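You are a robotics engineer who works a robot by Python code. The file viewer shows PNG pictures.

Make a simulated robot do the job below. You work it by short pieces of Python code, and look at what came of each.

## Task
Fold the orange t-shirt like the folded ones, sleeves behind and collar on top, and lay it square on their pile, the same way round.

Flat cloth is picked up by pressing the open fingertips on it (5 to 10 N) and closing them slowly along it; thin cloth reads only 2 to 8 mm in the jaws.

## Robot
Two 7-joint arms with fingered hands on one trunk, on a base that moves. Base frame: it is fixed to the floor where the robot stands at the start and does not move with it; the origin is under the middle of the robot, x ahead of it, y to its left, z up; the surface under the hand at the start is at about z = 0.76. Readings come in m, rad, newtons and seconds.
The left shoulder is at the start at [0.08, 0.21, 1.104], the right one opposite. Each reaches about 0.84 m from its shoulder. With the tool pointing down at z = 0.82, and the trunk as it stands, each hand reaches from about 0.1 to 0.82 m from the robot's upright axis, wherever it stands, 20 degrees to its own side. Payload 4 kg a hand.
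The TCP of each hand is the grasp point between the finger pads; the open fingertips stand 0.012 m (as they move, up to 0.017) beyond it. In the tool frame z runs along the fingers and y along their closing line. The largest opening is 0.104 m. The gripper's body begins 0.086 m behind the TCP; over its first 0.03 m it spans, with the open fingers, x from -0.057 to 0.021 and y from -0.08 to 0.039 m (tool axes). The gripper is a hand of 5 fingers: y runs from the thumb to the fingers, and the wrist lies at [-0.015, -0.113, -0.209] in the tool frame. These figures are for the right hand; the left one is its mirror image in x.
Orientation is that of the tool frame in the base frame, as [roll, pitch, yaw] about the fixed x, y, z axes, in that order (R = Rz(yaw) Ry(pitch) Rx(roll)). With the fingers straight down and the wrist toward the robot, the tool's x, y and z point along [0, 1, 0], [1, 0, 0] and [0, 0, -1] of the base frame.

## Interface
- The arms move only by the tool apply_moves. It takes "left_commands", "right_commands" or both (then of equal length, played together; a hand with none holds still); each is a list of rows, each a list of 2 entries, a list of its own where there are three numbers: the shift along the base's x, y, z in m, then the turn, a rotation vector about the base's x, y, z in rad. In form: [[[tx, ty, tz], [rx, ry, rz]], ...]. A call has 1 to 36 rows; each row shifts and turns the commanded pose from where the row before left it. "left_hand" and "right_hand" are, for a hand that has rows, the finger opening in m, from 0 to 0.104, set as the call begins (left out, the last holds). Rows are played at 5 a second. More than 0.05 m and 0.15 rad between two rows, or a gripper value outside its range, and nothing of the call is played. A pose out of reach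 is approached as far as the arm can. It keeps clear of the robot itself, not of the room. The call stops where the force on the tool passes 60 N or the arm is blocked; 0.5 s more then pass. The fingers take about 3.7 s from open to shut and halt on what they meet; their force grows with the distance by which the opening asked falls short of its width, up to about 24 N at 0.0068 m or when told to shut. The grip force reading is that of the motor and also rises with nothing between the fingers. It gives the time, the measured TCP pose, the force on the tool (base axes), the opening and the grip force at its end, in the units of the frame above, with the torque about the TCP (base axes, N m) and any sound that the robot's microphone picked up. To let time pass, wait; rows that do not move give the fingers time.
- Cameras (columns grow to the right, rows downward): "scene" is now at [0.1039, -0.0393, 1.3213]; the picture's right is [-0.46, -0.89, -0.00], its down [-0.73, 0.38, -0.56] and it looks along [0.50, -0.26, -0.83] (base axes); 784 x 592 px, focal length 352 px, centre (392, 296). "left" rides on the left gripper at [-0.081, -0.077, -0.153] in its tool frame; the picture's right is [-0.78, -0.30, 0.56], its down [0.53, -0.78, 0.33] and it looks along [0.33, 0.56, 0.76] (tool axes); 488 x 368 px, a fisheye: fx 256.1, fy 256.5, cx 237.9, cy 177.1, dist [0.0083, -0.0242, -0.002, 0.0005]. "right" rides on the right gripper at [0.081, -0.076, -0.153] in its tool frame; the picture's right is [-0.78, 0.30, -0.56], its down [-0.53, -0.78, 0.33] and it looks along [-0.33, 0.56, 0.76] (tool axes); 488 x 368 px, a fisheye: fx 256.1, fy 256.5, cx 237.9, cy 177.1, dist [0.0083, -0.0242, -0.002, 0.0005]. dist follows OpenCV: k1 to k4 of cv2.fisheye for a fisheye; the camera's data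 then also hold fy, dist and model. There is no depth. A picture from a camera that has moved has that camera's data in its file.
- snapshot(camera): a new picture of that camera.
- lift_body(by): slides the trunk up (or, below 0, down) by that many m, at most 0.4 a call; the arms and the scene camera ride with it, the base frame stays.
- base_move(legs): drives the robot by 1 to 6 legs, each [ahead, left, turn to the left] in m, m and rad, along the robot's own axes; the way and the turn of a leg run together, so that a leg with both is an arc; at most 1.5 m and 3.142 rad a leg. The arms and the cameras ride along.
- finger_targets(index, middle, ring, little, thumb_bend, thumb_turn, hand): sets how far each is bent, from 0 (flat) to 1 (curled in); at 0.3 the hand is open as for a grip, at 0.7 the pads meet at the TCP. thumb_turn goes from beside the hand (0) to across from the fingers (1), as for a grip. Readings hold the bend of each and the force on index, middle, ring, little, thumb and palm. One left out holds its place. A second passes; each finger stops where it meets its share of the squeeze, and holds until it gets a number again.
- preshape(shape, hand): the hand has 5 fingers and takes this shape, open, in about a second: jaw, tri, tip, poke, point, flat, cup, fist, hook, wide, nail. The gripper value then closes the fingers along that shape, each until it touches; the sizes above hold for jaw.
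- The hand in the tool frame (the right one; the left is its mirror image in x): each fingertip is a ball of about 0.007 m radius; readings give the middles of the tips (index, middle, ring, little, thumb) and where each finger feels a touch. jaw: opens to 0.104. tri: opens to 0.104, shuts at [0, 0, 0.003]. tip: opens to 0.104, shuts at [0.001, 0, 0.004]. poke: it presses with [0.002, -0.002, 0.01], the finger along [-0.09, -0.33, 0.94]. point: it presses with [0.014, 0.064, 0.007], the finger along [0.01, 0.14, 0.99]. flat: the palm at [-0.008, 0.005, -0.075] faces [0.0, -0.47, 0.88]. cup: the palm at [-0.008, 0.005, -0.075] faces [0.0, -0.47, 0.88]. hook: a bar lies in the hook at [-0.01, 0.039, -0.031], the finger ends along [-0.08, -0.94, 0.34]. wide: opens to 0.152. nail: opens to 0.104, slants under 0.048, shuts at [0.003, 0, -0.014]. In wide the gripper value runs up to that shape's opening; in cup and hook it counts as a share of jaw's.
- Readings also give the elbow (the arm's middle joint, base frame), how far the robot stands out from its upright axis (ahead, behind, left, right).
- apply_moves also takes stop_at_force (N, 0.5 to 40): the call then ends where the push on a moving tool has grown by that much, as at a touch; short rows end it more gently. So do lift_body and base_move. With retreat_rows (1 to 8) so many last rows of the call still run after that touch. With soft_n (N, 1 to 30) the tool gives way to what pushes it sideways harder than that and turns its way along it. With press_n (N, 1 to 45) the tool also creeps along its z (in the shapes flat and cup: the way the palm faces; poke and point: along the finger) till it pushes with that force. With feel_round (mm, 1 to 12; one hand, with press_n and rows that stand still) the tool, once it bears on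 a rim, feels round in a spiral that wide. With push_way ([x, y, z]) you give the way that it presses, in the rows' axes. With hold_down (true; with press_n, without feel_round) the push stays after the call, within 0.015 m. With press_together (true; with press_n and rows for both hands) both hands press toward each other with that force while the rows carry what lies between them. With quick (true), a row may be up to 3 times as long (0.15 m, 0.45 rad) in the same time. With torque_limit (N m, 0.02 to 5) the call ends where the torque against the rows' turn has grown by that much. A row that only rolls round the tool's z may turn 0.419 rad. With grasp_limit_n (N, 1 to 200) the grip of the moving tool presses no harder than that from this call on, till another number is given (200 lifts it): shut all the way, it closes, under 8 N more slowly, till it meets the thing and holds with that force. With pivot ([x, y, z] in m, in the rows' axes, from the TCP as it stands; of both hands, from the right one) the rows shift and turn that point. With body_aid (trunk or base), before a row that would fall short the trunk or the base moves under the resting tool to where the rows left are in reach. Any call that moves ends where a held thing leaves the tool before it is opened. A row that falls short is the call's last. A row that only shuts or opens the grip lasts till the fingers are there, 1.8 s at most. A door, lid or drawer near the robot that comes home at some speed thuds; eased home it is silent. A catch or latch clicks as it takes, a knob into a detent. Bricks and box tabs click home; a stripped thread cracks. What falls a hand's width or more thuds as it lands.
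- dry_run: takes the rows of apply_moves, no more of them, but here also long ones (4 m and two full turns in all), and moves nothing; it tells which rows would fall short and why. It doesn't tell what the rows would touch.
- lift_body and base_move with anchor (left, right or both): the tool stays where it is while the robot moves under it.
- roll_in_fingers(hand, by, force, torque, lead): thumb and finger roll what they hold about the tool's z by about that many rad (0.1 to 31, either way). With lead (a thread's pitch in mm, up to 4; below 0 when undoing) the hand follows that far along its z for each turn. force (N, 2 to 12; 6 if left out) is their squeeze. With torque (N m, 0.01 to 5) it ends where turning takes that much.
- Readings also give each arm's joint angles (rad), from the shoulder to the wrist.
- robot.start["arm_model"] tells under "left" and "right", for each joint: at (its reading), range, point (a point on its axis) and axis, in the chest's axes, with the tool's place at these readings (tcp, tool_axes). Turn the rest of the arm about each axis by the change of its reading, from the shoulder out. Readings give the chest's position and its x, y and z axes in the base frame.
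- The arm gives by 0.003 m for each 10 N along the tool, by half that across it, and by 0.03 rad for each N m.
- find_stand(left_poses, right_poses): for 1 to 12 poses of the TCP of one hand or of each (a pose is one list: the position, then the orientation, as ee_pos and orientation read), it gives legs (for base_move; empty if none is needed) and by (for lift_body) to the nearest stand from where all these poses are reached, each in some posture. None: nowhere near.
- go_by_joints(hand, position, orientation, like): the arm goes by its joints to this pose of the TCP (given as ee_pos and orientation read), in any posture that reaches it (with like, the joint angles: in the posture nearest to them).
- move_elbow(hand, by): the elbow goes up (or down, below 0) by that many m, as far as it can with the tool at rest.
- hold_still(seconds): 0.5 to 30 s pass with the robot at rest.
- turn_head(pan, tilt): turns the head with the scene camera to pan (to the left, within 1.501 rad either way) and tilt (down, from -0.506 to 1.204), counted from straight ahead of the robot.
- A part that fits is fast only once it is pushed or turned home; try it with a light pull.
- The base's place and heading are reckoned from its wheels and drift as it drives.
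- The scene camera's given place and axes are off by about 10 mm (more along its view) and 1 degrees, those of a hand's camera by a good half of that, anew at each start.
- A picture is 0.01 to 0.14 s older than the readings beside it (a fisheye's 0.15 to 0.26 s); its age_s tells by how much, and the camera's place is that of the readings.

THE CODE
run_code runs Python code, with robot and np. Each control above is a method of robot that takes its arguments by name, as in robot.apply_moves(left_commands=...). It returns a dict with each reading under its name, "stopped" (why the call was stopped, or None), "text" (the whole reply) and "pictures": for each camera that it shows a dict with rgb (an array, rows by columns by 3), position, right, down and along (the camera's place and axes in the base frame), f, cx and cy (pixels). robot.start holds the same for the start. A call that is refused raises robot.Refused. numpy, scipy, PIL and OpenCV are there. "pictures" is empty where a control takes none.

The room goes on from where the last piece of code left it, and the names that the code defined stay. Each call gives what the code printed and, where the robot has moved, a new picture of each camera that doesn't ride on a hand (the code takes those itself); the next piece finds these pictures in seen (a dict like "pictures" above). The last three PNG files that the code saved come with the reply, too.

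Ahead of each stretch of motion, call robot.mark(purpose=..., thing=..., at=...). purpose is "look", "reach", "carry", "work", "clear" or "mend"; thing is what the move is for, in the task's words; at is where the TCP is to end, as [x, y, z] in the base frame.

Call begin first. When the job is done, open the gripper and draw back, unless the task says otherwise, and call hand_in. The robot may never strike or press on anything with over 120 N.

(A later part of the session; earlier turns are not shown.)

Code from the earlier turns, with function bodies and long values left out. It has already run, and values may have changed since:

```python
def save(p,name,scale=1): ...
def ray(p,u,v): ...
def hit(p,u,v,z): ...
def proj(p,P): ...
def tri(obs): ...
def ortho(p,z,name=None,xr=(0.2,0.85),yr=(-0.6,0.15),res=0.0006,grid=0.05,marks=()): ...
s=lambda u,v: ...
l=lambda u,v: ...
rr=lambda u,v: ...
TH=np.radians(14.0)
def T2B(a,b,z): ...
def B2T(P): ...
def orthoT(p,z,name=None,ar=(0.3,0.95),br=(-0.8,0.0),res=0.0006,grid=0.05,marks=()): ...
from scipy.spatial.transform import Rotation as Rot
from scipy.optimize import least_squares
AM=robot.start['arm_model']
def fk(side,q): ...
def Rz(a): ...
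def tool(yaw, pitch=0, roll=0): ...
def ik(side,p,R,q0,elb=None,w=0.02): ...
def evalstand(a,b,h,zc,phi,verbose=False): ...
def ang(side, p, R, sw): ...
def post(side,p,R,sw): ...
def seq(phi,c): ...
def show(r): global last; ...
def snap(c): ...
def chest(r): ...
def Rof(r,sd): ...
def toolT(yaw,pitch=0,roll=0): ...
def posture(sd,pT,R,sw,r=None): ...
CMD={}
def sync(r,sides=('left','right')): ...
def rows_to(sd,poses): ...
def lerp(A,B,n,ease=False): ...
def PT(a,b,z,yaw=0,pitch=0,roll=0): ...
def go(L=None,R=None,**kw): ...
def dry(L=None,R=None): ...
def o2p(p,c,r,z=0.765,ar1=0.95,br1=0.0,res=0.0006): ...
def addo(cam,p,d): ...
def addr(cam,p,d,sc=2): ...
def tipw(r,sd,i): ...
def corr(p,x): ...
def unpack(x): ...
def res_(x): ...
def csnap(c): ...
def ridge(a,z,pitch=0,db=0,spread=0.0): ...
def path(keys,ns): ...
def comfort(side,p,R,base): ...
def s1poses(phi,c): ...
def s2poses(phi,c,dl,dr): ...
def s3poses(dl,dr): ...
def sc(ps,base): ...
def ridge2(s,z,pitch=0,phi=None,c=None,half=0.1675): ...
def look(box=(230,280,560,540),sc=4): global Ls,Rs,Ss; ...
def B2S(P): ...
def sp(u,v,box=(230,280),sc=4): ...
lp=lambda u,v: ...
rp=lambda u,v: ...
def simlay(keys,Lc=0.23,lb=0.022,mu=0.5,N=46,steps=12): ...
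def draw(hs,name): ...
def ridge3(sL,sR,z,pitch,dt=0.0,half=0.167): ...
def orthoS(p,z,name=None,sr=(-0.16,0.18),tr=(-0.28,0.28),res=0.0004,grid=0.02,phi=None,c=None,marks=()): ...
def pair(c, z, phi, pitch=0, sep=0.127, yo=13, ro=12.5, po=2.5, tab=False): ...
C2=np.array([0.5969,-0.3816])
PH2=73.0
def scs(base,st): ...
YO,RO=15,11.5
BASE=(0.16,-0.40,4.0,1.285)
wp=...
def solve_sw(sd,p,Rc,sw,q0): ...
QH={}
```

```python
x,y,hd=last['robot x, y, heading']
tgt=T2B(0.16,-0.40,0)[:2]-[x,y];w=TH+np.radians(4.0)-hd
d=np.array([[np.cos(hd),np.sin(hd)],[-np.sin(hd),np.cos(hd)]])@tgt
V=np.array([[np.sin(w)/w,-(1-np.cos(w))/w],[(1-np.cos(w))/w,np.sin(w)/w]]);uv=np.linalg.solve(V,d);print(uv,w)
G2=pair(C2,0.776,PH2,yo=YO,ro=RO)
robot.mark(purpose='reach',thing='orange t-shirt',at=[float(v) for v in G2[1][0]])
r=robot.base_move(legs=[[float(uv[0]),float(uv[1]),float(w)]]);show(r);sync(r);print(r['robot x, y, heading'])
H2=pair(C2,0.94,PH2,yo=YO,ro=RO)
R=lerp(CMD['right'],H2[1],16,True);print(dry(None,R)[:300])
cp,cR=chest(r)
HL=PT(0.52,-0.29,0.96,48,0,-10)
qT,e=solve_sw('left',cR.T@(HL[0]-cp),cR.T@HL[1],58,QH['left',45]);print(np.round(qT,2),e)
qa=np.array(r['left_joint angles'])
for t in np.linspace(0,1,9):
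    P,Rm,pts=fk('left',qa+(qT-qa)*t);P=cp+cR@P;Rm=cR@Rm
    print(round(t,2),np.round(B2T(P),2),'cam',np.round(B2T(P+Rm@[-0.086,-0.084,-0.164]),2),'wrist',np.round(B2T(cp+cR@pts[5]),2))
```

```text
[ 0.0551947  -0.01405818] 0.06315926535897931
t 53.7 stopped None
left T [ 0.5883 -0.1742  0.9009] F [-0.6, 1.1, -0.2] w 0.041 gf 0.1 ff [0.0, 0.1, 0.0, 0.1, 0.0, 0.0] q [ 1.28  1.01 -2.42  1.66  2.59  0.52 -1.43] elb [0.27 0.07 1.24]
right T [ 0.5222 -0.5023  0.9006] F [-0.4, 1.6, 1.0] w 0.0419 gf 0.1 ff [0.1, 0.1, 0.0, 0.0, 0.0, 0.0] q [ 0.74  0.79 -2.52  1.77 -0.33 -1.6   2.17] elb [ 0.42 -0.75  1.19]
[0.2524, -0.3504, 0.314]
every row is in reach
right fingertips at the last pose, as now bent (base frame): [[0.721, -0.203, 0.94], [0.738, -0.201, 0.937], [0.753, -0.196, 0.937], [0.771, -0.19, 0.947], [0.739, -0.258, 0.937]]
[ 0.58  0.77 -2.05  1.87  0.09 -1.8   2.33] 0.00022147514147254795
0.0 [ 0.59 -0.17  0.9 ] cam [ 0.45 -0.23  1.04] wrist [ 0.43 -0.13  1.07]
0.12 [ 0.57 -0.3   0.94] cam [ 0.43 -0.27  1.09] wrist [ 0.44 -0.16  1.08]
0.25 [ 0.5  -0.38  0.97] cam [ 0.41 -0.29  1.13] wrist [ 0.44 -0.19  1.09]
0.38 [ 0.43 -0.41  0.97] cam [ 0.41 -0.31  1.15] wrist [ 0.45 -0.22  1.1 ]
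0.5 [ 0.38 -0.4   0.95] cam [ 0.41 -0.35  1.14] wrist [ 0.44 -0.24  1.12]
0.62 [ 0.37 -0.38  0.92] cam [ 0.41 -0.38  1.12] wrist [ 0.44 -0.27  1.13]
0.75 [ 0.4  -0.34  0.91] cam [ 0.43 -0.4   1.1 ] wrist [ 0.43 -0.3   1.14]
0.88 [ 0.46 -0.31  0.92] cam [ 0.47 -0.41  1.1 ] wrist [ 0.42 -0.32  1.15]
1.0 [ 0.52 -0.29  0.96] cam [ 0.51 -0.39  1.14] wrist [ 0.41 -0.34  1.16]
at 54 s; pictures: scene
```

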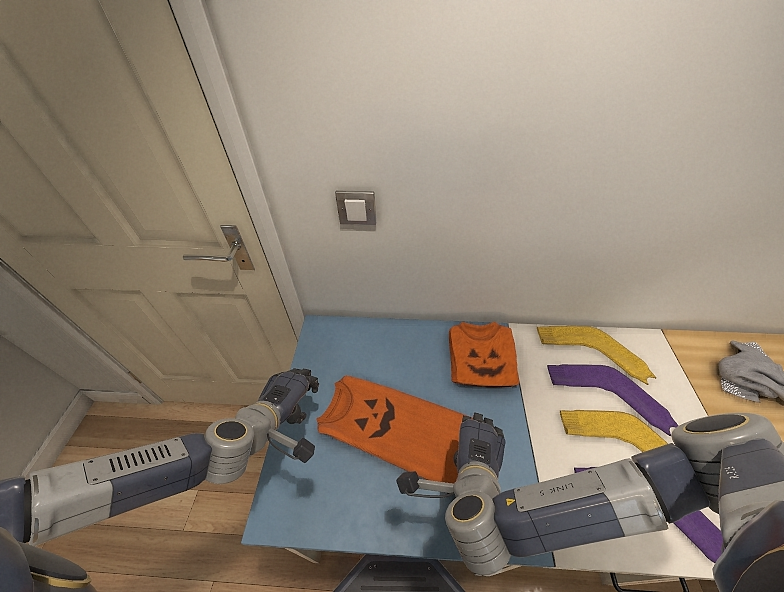

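```python
S5=csnap('scene');L5=csnap('left');R5=csnap('right')
orthoS(S5,0.774,'s.png',phi=PH2,c=C2,sr=(-0.12,0.12),tr=(-0.22,0.24))
robot.mark(purpose='reach',thing='orange t-shirt',at=[float(v) for v in G2[1][0]])
r=go(None,R)
robot.mark(purpose='reach',thing='orange t-shirt',at=[float(v) for v in G2[0][0]])
r=robot.go_by_joints(hand='left',position=[float(v) for v in HL[0]],orientation=[float(v) for v in Rot.from_matrix(HL[1]).as_euler('xyz')],like=[float(v) for v in qT]);show(r);sync(r,['left'])
L6=csnap('left');R6=csnap('right')
orthoS(L6,0.774,'l.png',phi=PH2,c=C2,sr=(-0.12,0.12),tr=(-0.22,0.24))
orthoS(R6,0.774,'r.png',phi=PH2,c=C2,sr=(-0.12,0.12),tr=(-0.22,0.24))
```

```text
t 57.9 stopped None
left T [ 0.5867 -0.1737  0.9014] F [-1.1, 0.3, -1.5] w 0.041 gf 0.0 ff [0.0, 0.1, 0.0, 0.0, 0.0, 0.1] q [ 1.28  1.01 -2.42  1.67  2.59  0.52 -1.43] elb [0.27 0.07 1.24]
right T [ 0.6558 -0.4004  0.9407] F [-1.5, -0.3, 0.1] w 0.0419 gf 0.1 ff [0.1, 0.0, 0.0, 0.0, 0.1, 0.0] q [ 0.29  1.35 -2.26  0.91 -0.34  0.79  1.68] elb [ 0.54 -0.69  1.33]
t 62.5 stopped None
left T [ 0.5205 -0.2899  0.9609] F [-1.4, -0.3, -1.0] w 0.041 gf 0.0 ff [0.0, 0.1, 0.0, 0.0, 0.0, 0.1] q [ 0.62  0.73 -2.04  1.88  0.03 -1.81  2.27] elb [ 0.37 -0.04  1.17]
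right T [ 0.656  -0.4005  0.9411] F [-1.6, 0.3, 0.3] w 0.0419 gf 0.1 ff [0.0, 0.1, 0.0, 0.1, 0.1, 0.0] q [ 0.29  1.35 -2.26  0.91 -0.34  0.79  1.68] elb [ 0.54 -0.68  1.33]
at 63 s; pictures: scene, s.png, l.png, r.png
```

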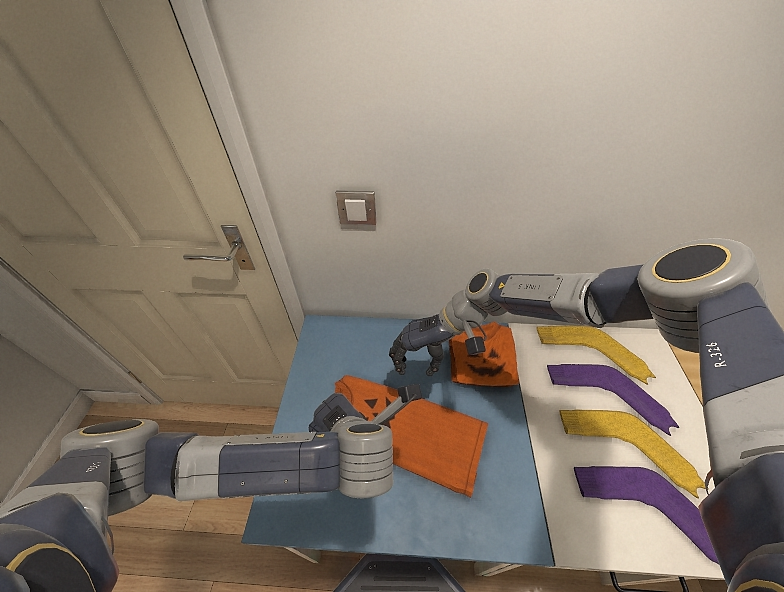

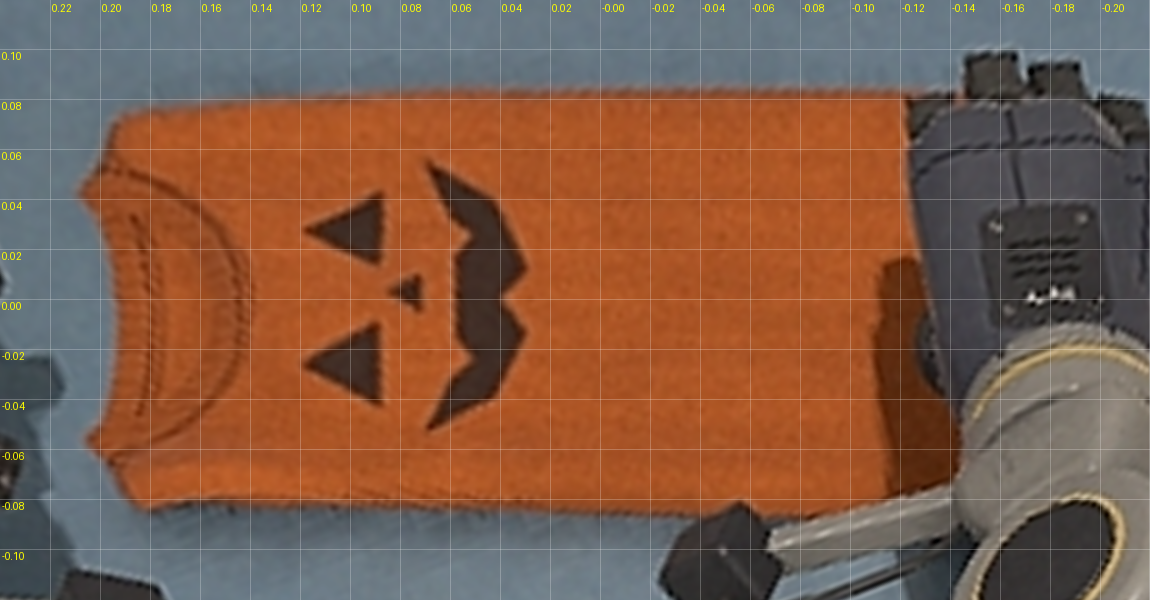

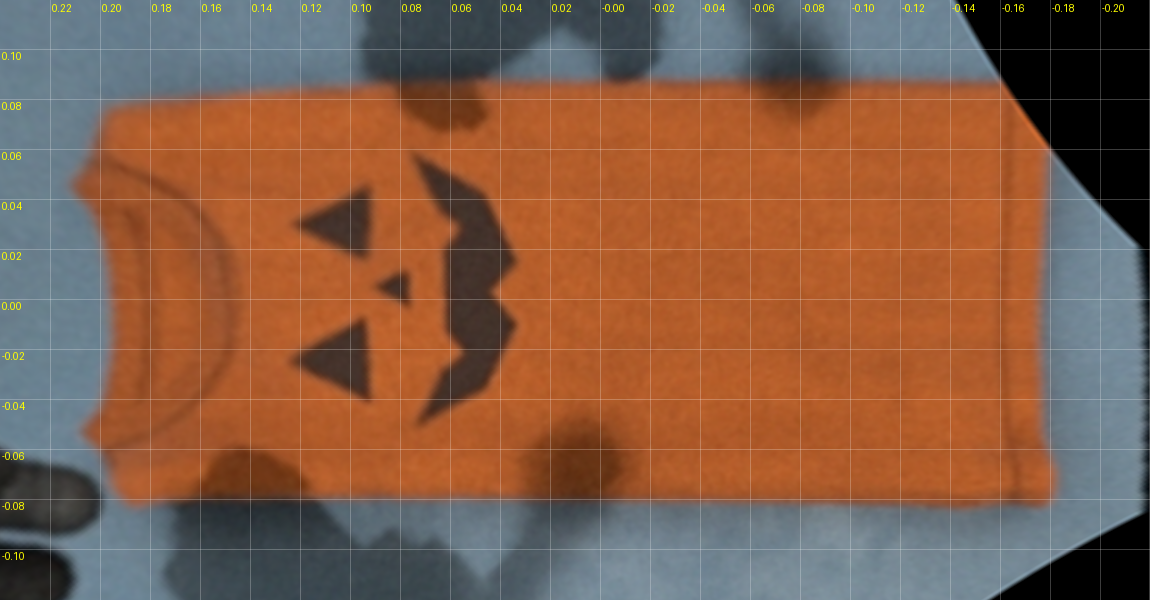

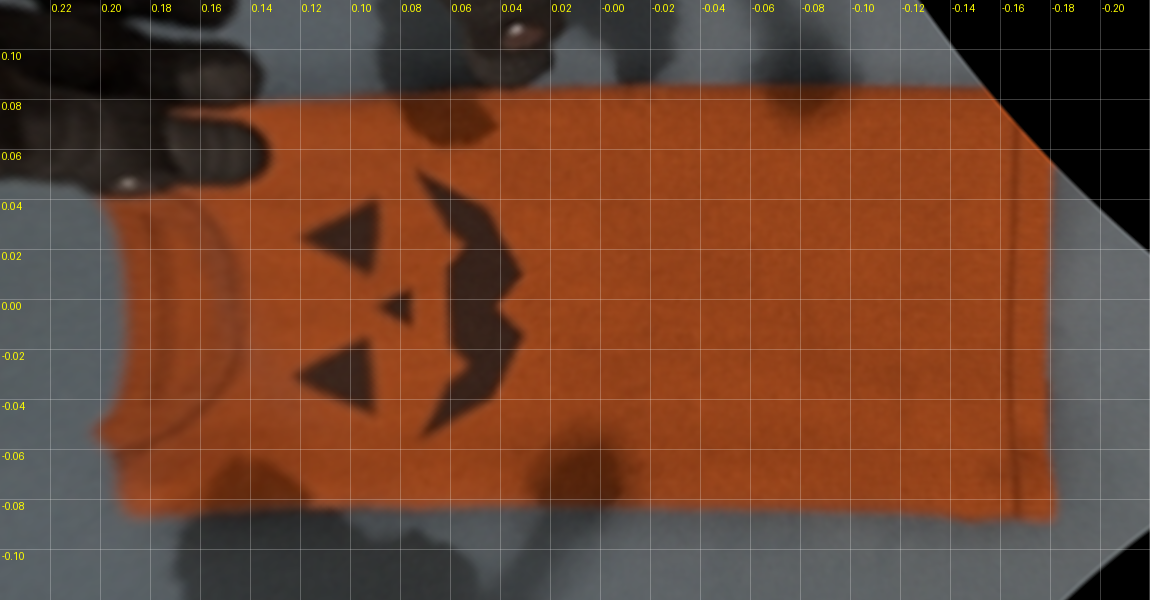

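```python
u2=np.array([np.cos(np.radians(PH2)),np.sin(np.radians(PH2))]);n2=np.array([u2[1],-u2[0]])
C3=C2+0.002*n2+0.002*u2
H=pair(C3,0.925,PH2,yo=YO,ro=RO)
L=lerp(CMD['left'],H[0],6,True);R=lerp(CMD['right'],H[1],6,True)
print(dry(L,R))
dz=0.10
seqp=[H,pair(C3,0.776+dz,PH2,yo=YO,ro=RO),pair(C3,0.86+dz,PH2,-13,yo=YO,ro=RO),pair(C3,0.96+dz,PH2-3,-20,yo=YO,ro=RO),pair((0.68,-0.45),1.01+dz,45,-5,yo=YO,ro=RO),pair((0.79,-0.54),1.02+dz,18,22,yo=YO,ro=RO),pair((0.90,-0.583),1.0+dz,1,42,yo=YO,ro=RO),pair((0.722,-0.583),0.812+dz,1,38,yo=YO,ro=RO)]
print(dry([x[0] for x in seqp],[x[1] for x in seqp]))
for j,sg in ((0,-1),(1,1)):
    P,Q=H[j];print(np.round(B2T(P+Q@[sg*0.086,-0.084,-0.164]),3))
    tips=np.array(last[('left','right')[j]+'_fingertips'])
    for t_ in tips:
        d=B2T(Q@t_);print('   ',np.round([d[:2]@n2,d[:2]@u2,d[2]],4))
```

```text
every row is in reach
left fingertips at the last pose, as now bent (base frame): [[0.625, -0.196, 0.922], [0.609, -0.191, 0.919], [0.594, -0.185, 0.92], [0.577, -0.179, 0.928], [0.601, -0.248, 0.92]]
right fingertips at the last pose, as now bent (base frame): [[0.723, -0.202, 0.925], [0.74, -0.199, 0.922], [0.755, -0.195, 0.922], [0.773, -0.188, 0.932], [0.741, -0.256, 0.922]]
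every row is in reach
left fingertips at the last pose, as now bent (base frame): [[0.849, -0.338, 0.926], [0.85, -0.321, 0.926], [0.849, -0.305, 0.929], [0.844, -0.288, 0.94], [0.804, -0.328, 0.891]]
right fingertips at the last pose, as now bent (base frame): [[0.873, -0.434, 0.928], [0.881, -0.449, 0.928], [0.889, -0.463, 0.931], [0.894, -0.479, 0.943], [0.839, -0.464, 0.893]]
[ 0.534 -0.467  1.099]
    [ 0.0133  0.0253 -0.0015]
    [-0.0019  0.03   -0.0048]
    [-0.0175  0.0351 -0.0038]
    [-0.0354  0.0404  0.0043]
    [-0.0063 -0.028  -0.0049]
[ 0.605 -0.489  1.099]
    [-0.0134  0.0251 -0.002 ]
    [ 0.0026  0.0291 -0.0034]
    [ 0.0183  0.0341 -0.0045]
    [0.0352 0.0411 0.0049]
    [ 0.0068 -0.0274 -0.0041]
at 63 s; pictures: scene
```

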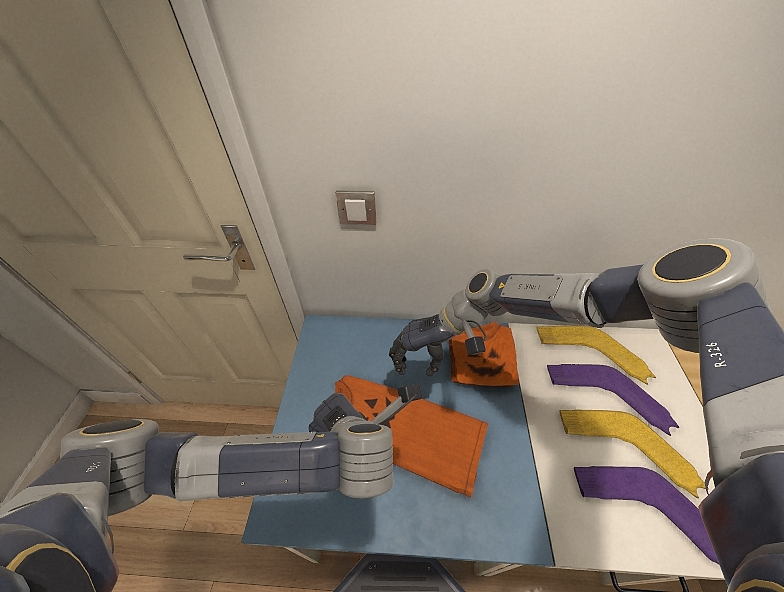

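```python
YO,RO=13.5,11
H=pair(C3,0.925,PH2,yo=YO,ro=RO)
L=lerp(CMD['left'],H[0],6,True);R=lerp(CMD['right'],H[1],6,True)
print(dry(L,R)[:60])
robot.mark(purpose='reach',thing='orange t-shirt',at=[float(v) for v in pair(C3,0.776,PH2)[0][0]])
r=go(L,R)
r=robot.lift_body(by=-0.10);show(r);sync(r)
L7=csnap('left');R7=csnap('right')
mk=[]
for sd in ('left','right'):
    for i in (0,1,2,4):
        d=B2T(tipw(r,sd,i))[:2]-C3;mk.append((d@n2,d@u2))
orthoS(L7,0.772,'l.png',phi=PH2,c=C3,sr=(-0.12,0.12),tr=(-0.14,0.16),res=0.0003,marks=mk)
orthoS(R7,0.772,'r.png',phi=PH2,c=C3,sr=(-0.12,0.12),tr=(-0.14,0.16),res=0.0003,marks=mk)
```

```text
every row is in reach
left fingertips at the last pose, as n
t 64.3 stopped None
left T [ 0.5379 -0.3616  0.9239] F [0.3, -0.2, 0.2] w 0.041 gf 0.1 ff [0.0, 0.1, 0.0, 0.0, 0.1, 0.1] q [ 0.09  0.58 -1.62  1.48 -0.   -1.88  2.44] elb [ 0.39 -0.14  1.13]
right T [ 0.6587 -0.3995  0.9254] F [-1.1, -0.8, -0.4] w 0.0419 gf 0.2 ff [0.0, 0.0, 0.1, 0.0, 0.0, 0.0] q [ 0.28  1.31 -2.26  0.88 -0.34  0.76  1.66] elb [ 0.54 -0.68  1.32]
t 66.1 stopped None
left T [ 0.5378 -0.3615  0.8249] F [0.3, 0.8, -0.3] w 0.041 gf 0.1 ff [0.0, 0.0, 0.1, 0.1, 0.0, 0.0] q [ 0.09  0.59 -1.62  1.48  0.   -1.89  2.44] elb [ 0.39 -0.14  1.04]
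right T [ 0.6588 -0.4     0.8268] F [-0.7, -0.3, -2.9] w 0.0419 gf 0.0 ff [0.0, 0.0, 0.1, 0.0, 0.0, 0.0] q [ 0.28  1.31 -2.25  0.88 -0.35  0.76  1.67] elb [ 0.54 -0.68  1.22]
at 66 s; pictures: scene, l.png, r.png
```

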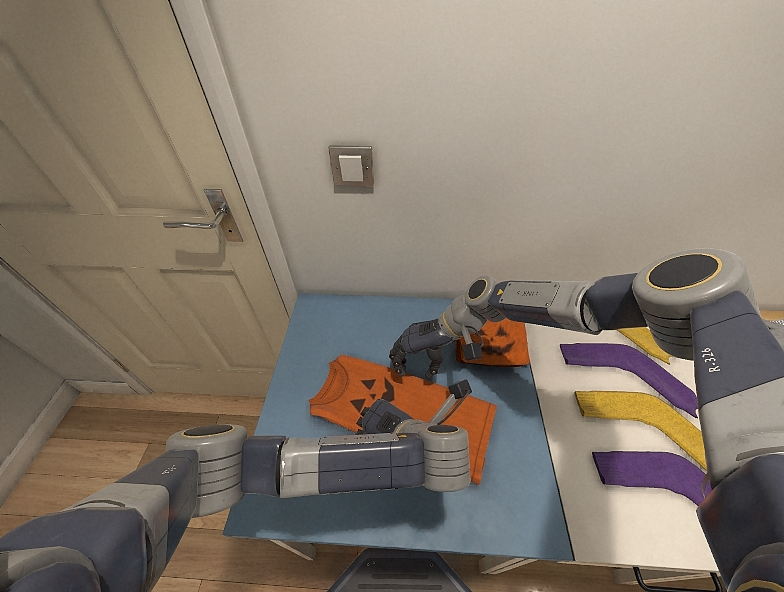

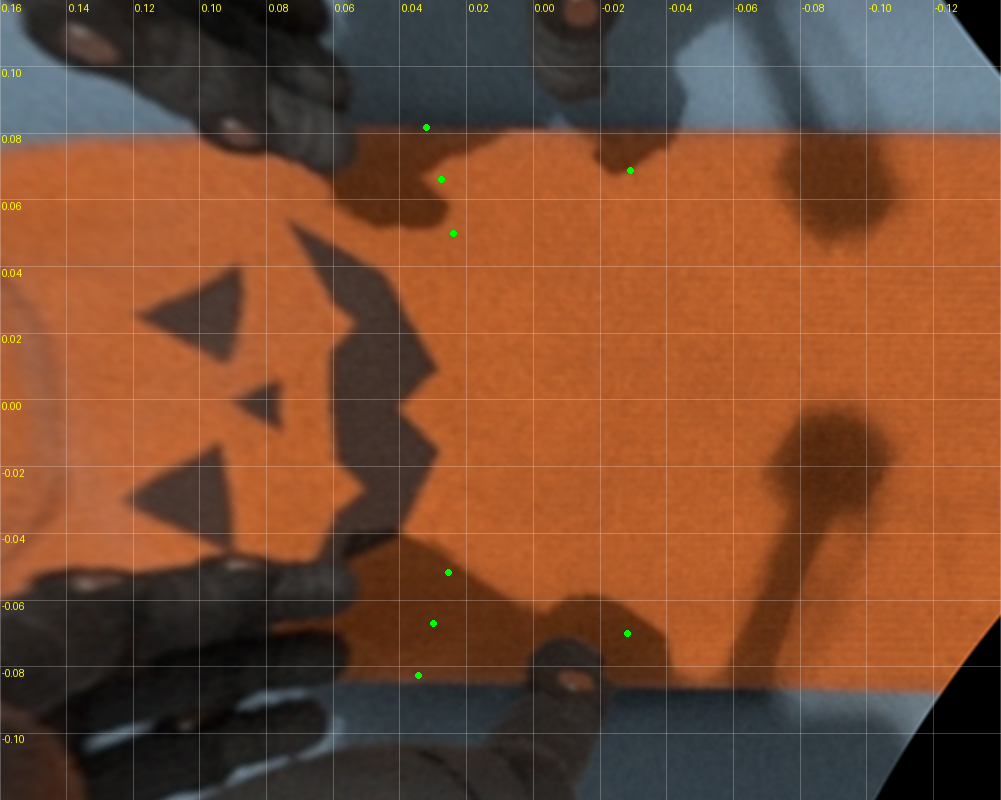

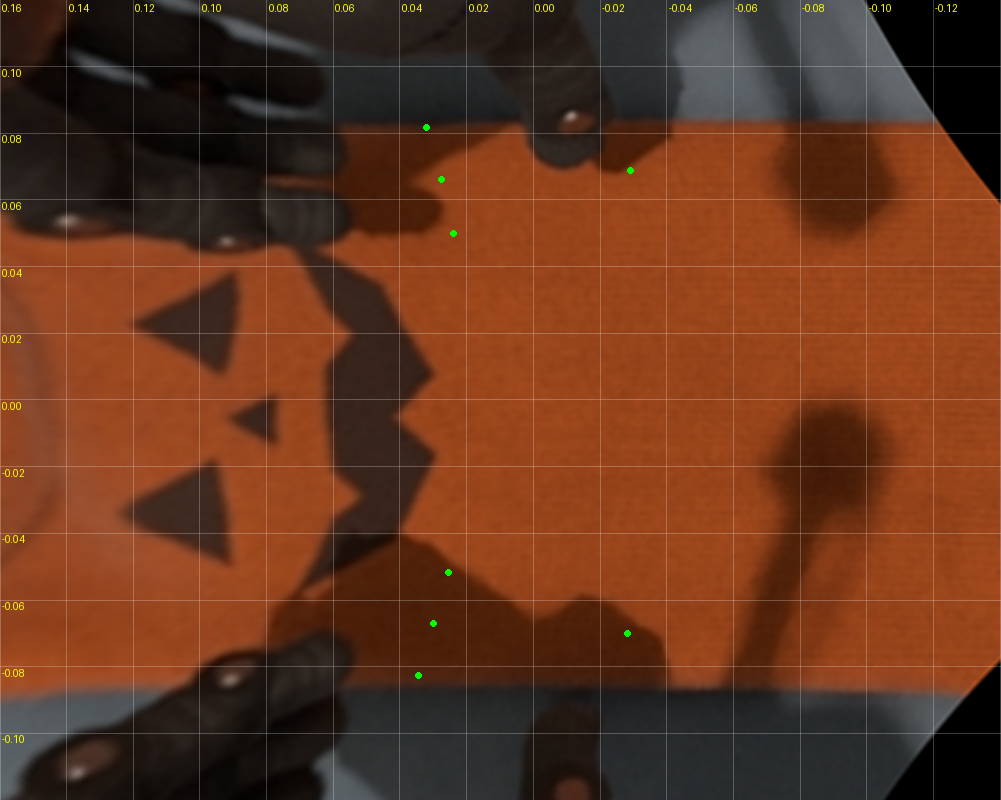

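```python
C3=C3-0.0015*n2
G=pair(C3,0.783,PH2,yo=YO,ro=RO)
r=go(lerp(CMD['left'],G[0],5,True),lerp(CMD['right'],G[1],5,True))
r=go(L=[CMD['left']]*6,R=[CMD['right']]*6,press_n=7)
fz=[r['left_force'][2],r['right_force'][2]];print(fz)
La=csnap('left');save(La,'s.png',2)
if min(fz)>4 and not r['stopped']:
    robot.mark(purpose='work',thing='orange t-shirt',at=[float(v) for v in pair(C3,0.776,PH2)[0][0]])
    r=go(L=[CMD['left']]*9,R=[CMD['right']]*9,press_n=7,left_hand=0.0,right_hand=0.0)
    print(r['left_fingertips'],r['right_fingertips'])
Ls=csnap('left');Rs=csnap('right');save(Ls,'l.png',2);save(Rs,'r.png',2)
```

```text
t 68.1 stopped None
left T [ 0.5376 -0.3619  0.7829] F [-0.8, 0.8, 0.3] w 0.041 gf 0.1 ff [0.1, 0.0, 0.1, 0.1, 0.1, 0.1] q [ 0.07  0.54 -1.62  1.35 -0.03 -1.77  2.47] elb [ 0.38 -0.15  1.03]
right T [ 0.6583 -0.3974  0.7825] F [0.3, 1.9, -2.3] w 0.0419 gf 0.1 ff [0.0, 0.0, 0.1, 0.1, 0.0, 0.0] q [ 0.22  1.18 -2.22  0.71 -0.35  0.79  1.59] elb [ 0.53 -0.66  1.18]
t 69.8 stopped None
left T [ 0.5387 -0.363   0.7762] F [-0.8, 1.7, 6.1] w 0.0419 gf 0.1 ff [0.1, 0.1, 0.0, 0.1, 0.0, 0.0] q [ 0.05  0.53 -1.61  1.32 -0.04 -1.74  2.48] elb [ 0.38 -0.15  1.03]
right T [ 0.6575 -0.3968  0.7758] F [-0.4, 1.2, 7.0] w 0.0432 gf 0.2 ff [0.0, 0.0, 0.1, 0.0, 0.0, 0.0] q [ 0.21  1.16 -2.22  0.68 -0.35  0.8   1.58] elb [ 0.53 -0.66  1.18]
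[6.1, 7.0]
t 74.0 stopped None
left T [ 0.5393 -0.3624  0.7763] F [0.1, 2.1, 7.1] w 0.0 gf 23.8 ff [0.1, 0.0, 0.0, 0.0, 0.0, 0.0] q [ 0.05  0.53 -1.61  1.32 -0.04 -1.74  2.48] elb [ 0.38 -0.15  1.03]
right T [ 0.656  -0.3947  0.7761] F [-1.4, 1.4, 7.3] w 0.0 gf 23.9 ff [0.0, 0.0, 0.0, 0.0, 0.0, 0.0] q [ 0.21  1.15 -2.21  0.68 -0.35  0.8   1.57] elb [ 0.53 -0.66  1.17]
[[-0.0074, 0.0041, 0.0042], [0.0109, 0.0051, 0.0033], [0.0283, -0.0013, -0.0003], [0.0434, 0.0016, -0.0115], [-0.0019, -0.011, 0.0036]] [[0.0042, 0.0071, 0.0051], [-0.0099, 0.0084, 0.0031], [-0.0281, -0.0003, 0.0004], [-0.0424, 0.0016, -0.0121], [0.0001, -0.0105, 0.0041]]
at 74 s; pictures: scene, s.png, l.png, r.png
```

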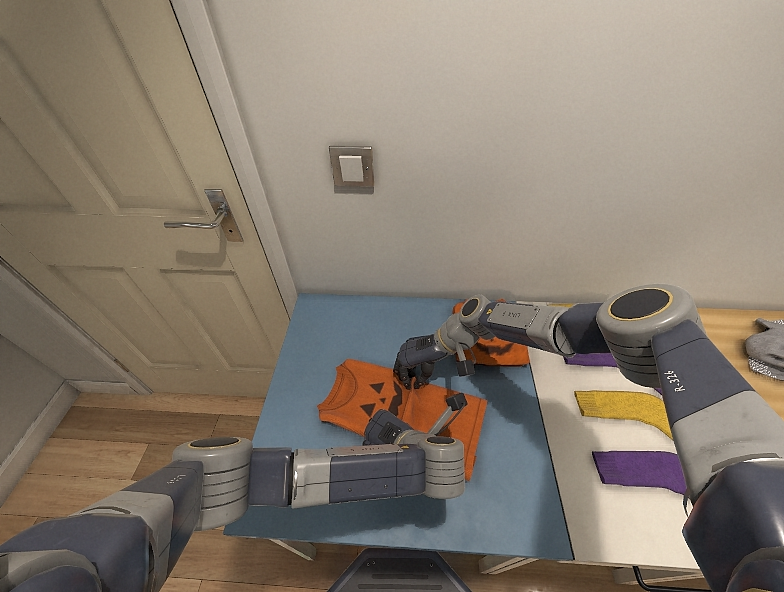

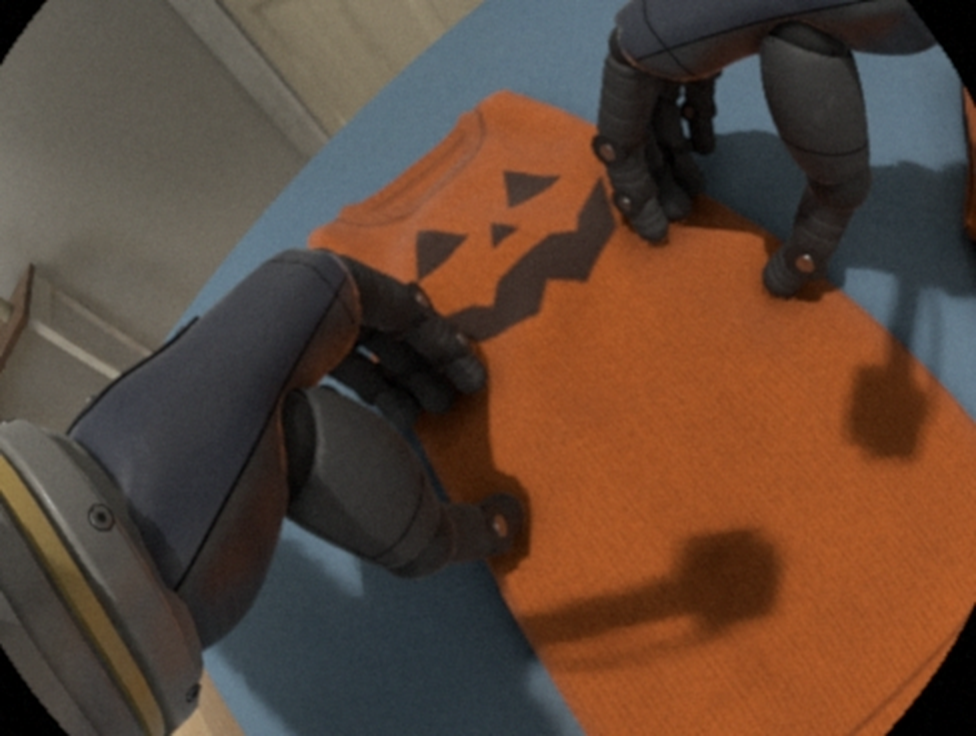

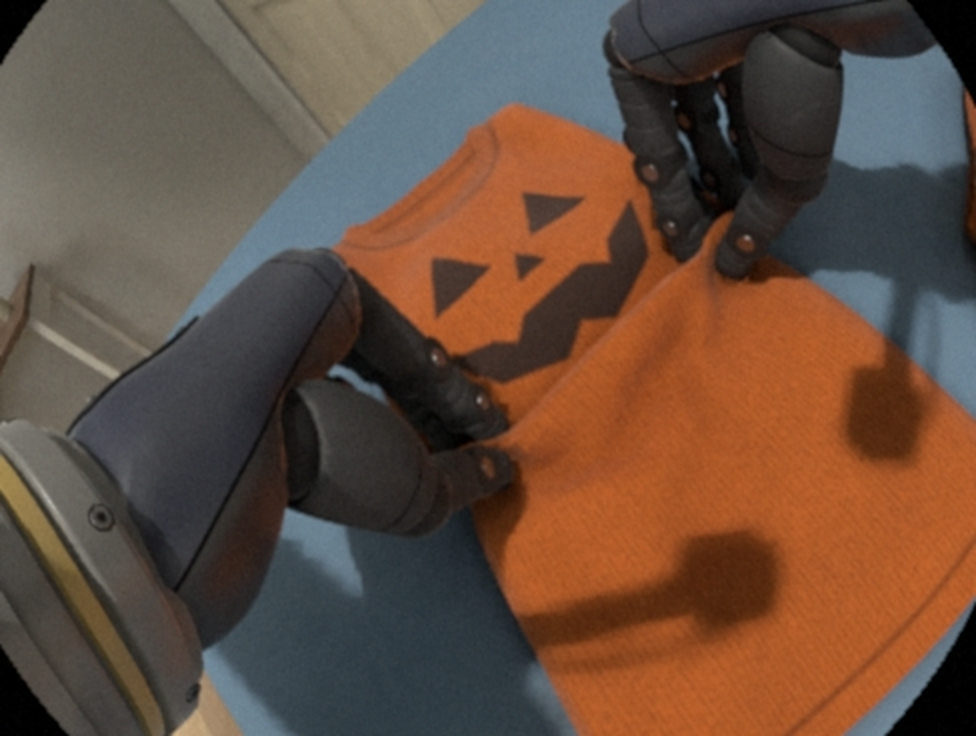

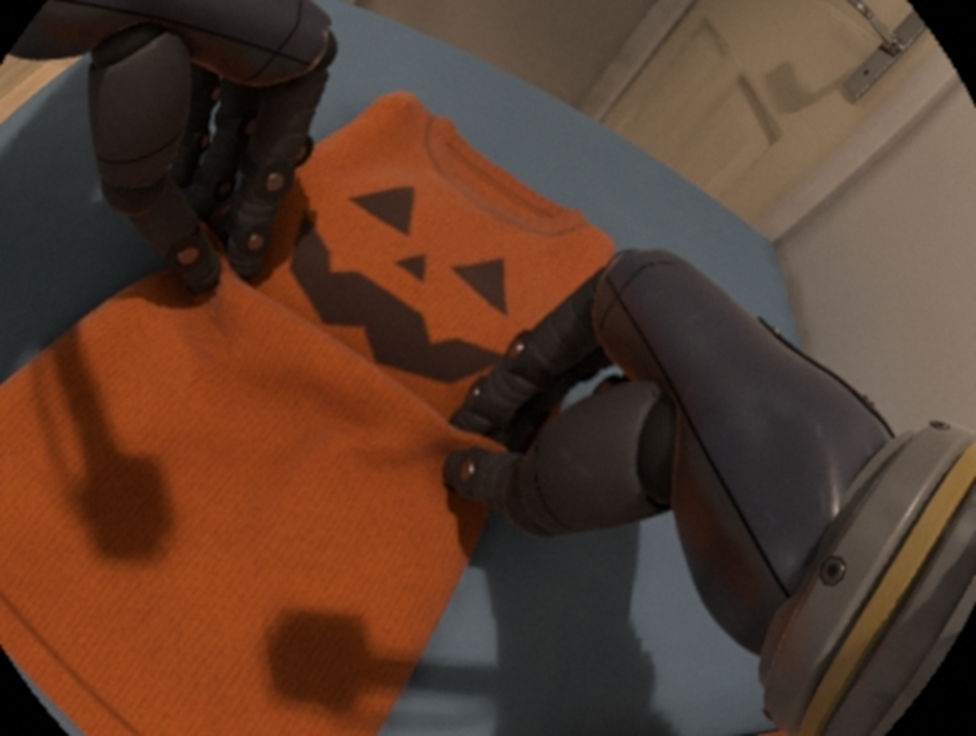

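```python
def P2(c,z,phi,pitch,sep=0.125): return pair(c,z,phi,pitch,sep=sep,yo=YO,ro=RO)
robot.mark(purpose='work',thing='orange t-shirt',at=[float(v) for v in P2(C3,0.975,PH2,-20)[0][0]])
L,R=path([P2(C3,0.79,PH2,0,0.123),P2(C3,0.87,PH2,-13)],[2,6])
r=go(L,R);look((250,260,580,520))
```

```text
t 76.1 stopped None
left T [ 0.5377 -0.3614  0.8678] F [2.0, -0.6, -1.7] w 0.0 gf 24.0 ff [0.1, 0.0, 0.0, 0.0, 0.1, 0.1] q [ 0.31  0.57 -1.59  1.73  0.07 -1.85  2.32] elb [ 0.37 -0.11  1.03]
right T [ 0.6581 -0.3999  0.8656] F [-2.5, -0.4, -1.4] w 0.0 gf 23.6 ff [0.0, 0.1, 0.0, 0.0, 0.0, 0.0] q [ 0.19  1.44 -2.22  0.93 -0.62  0.87  2.09] elb [ 0.55 -0.66  1.26]
at 77 s; pictures: scene, l.png, r.png, s.png
```

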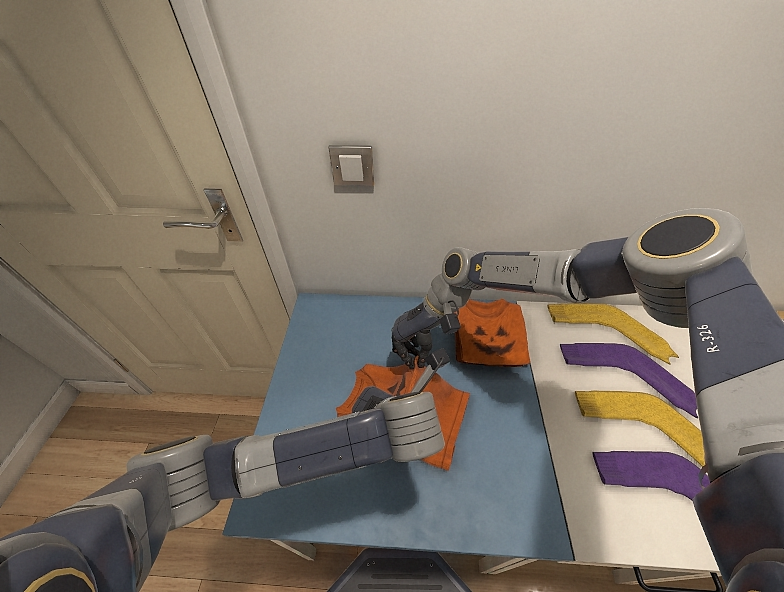

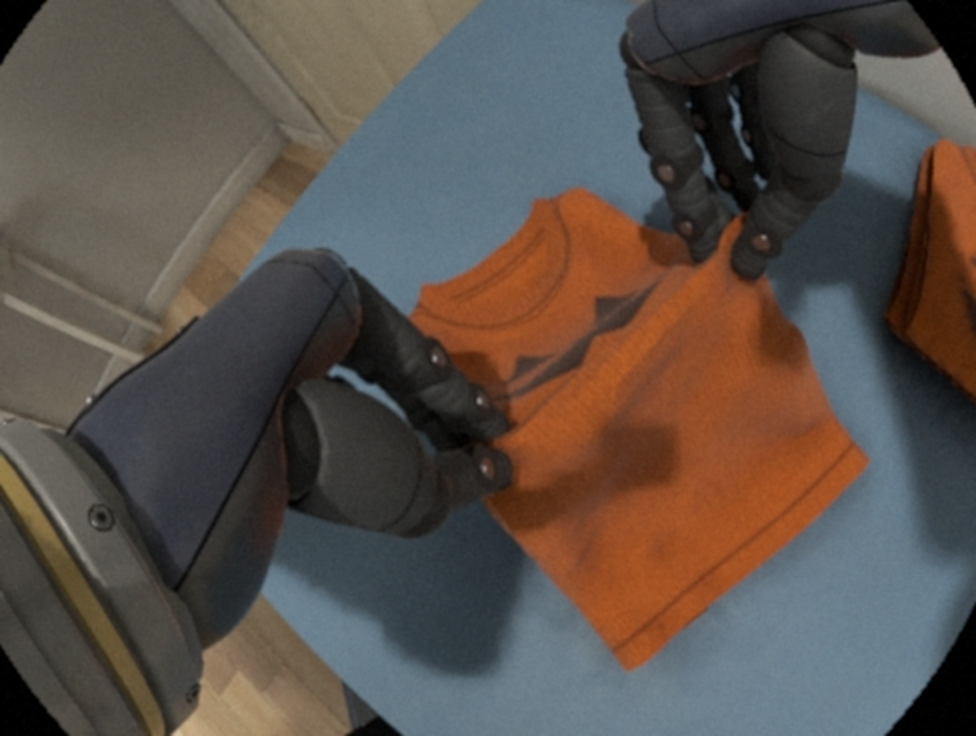

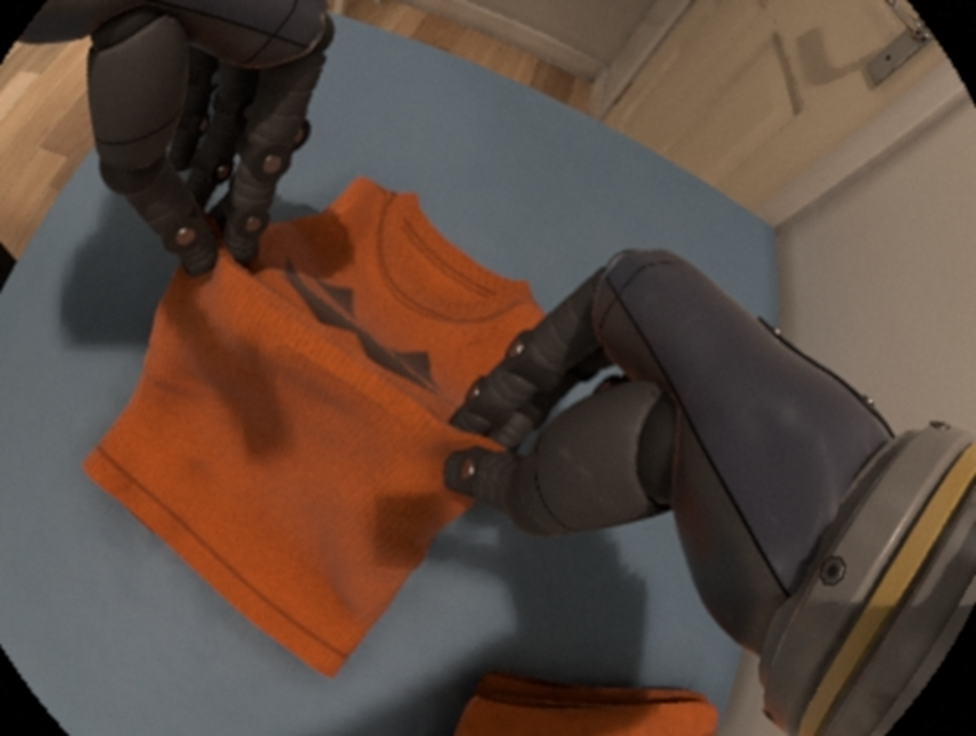

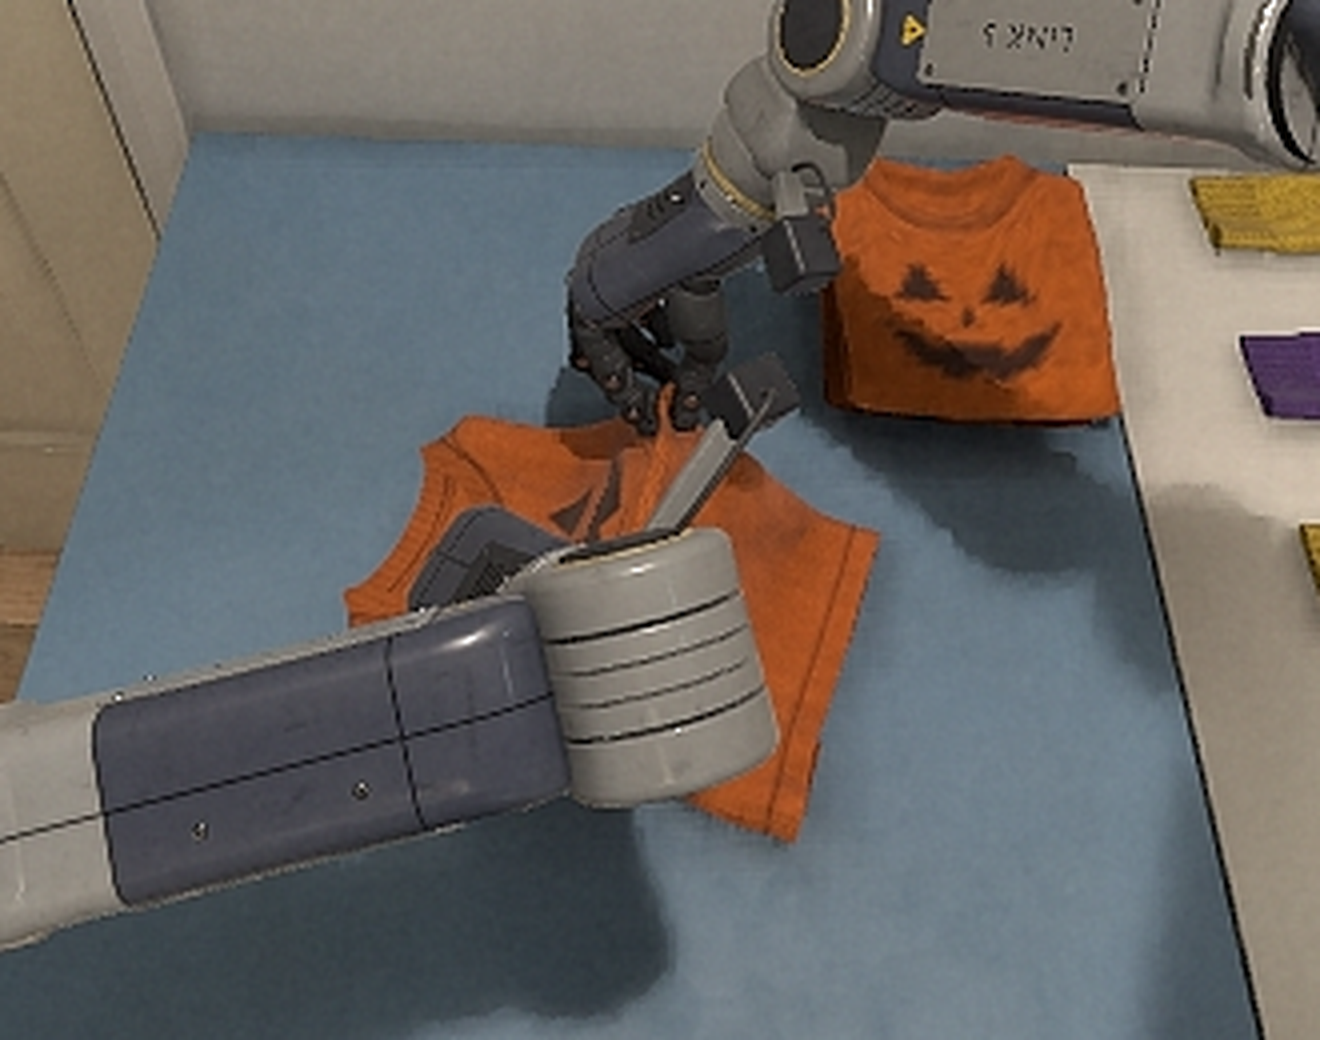

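```python
robot.mark(purpose='carry',thing='orange t-shirt',at=[float(v) for v in P2((0.722,-0.583),0.815,1,38)[0][0]])
L,R=path([P2(C3,0.965,PH2-1,-20),P2((0.625,-0.405),1.005,62,-14),P2((0.70,-0.47),1.025,38,2)],[6,4,6])
t_=dry(L,R);print(t_[:200])
if t_.startswith('every'):
    r=go(L,R);look((330,200,660,460))
```

```text
every row is in reach
left fingertips at the last pose, as now bent (base frame): [[0.751, -0.251, 1.02], [0.741, -0.236, 1.017], [0.725, -0.227, 1.017], [0.716, -0.212, 1.026], [0.735, -0.256, 1.017]
t 80.9 stopped None
left T [ 0.6602 -0.4203  1.0216] F [1.6, -1.0, -1.4] w 0.0 gf 23.6 ff [0.0, 0.1, 0.0, 0.0, 0.0, 0.0] q [ 0.08  1.29 -1.56  1.62  0.55 -1.68  1.91] elb [ 0.51 -0.13  1.2 ]
right T [ 0.7396 -0.5224  1.0195] F [-3.8, 2.5, -1.6] w 0.0 gf 24.2 ff [0.0, 0.0, 0.0, 0.1, 0.0, 0.1] q [ 0.74  1.76 -2.11  1.31 -0.48  0.62  2.29] elb [ 0.47 -0.8   1.35]
at 81 s; pictures: scene, l.png, r.png, s.png
```

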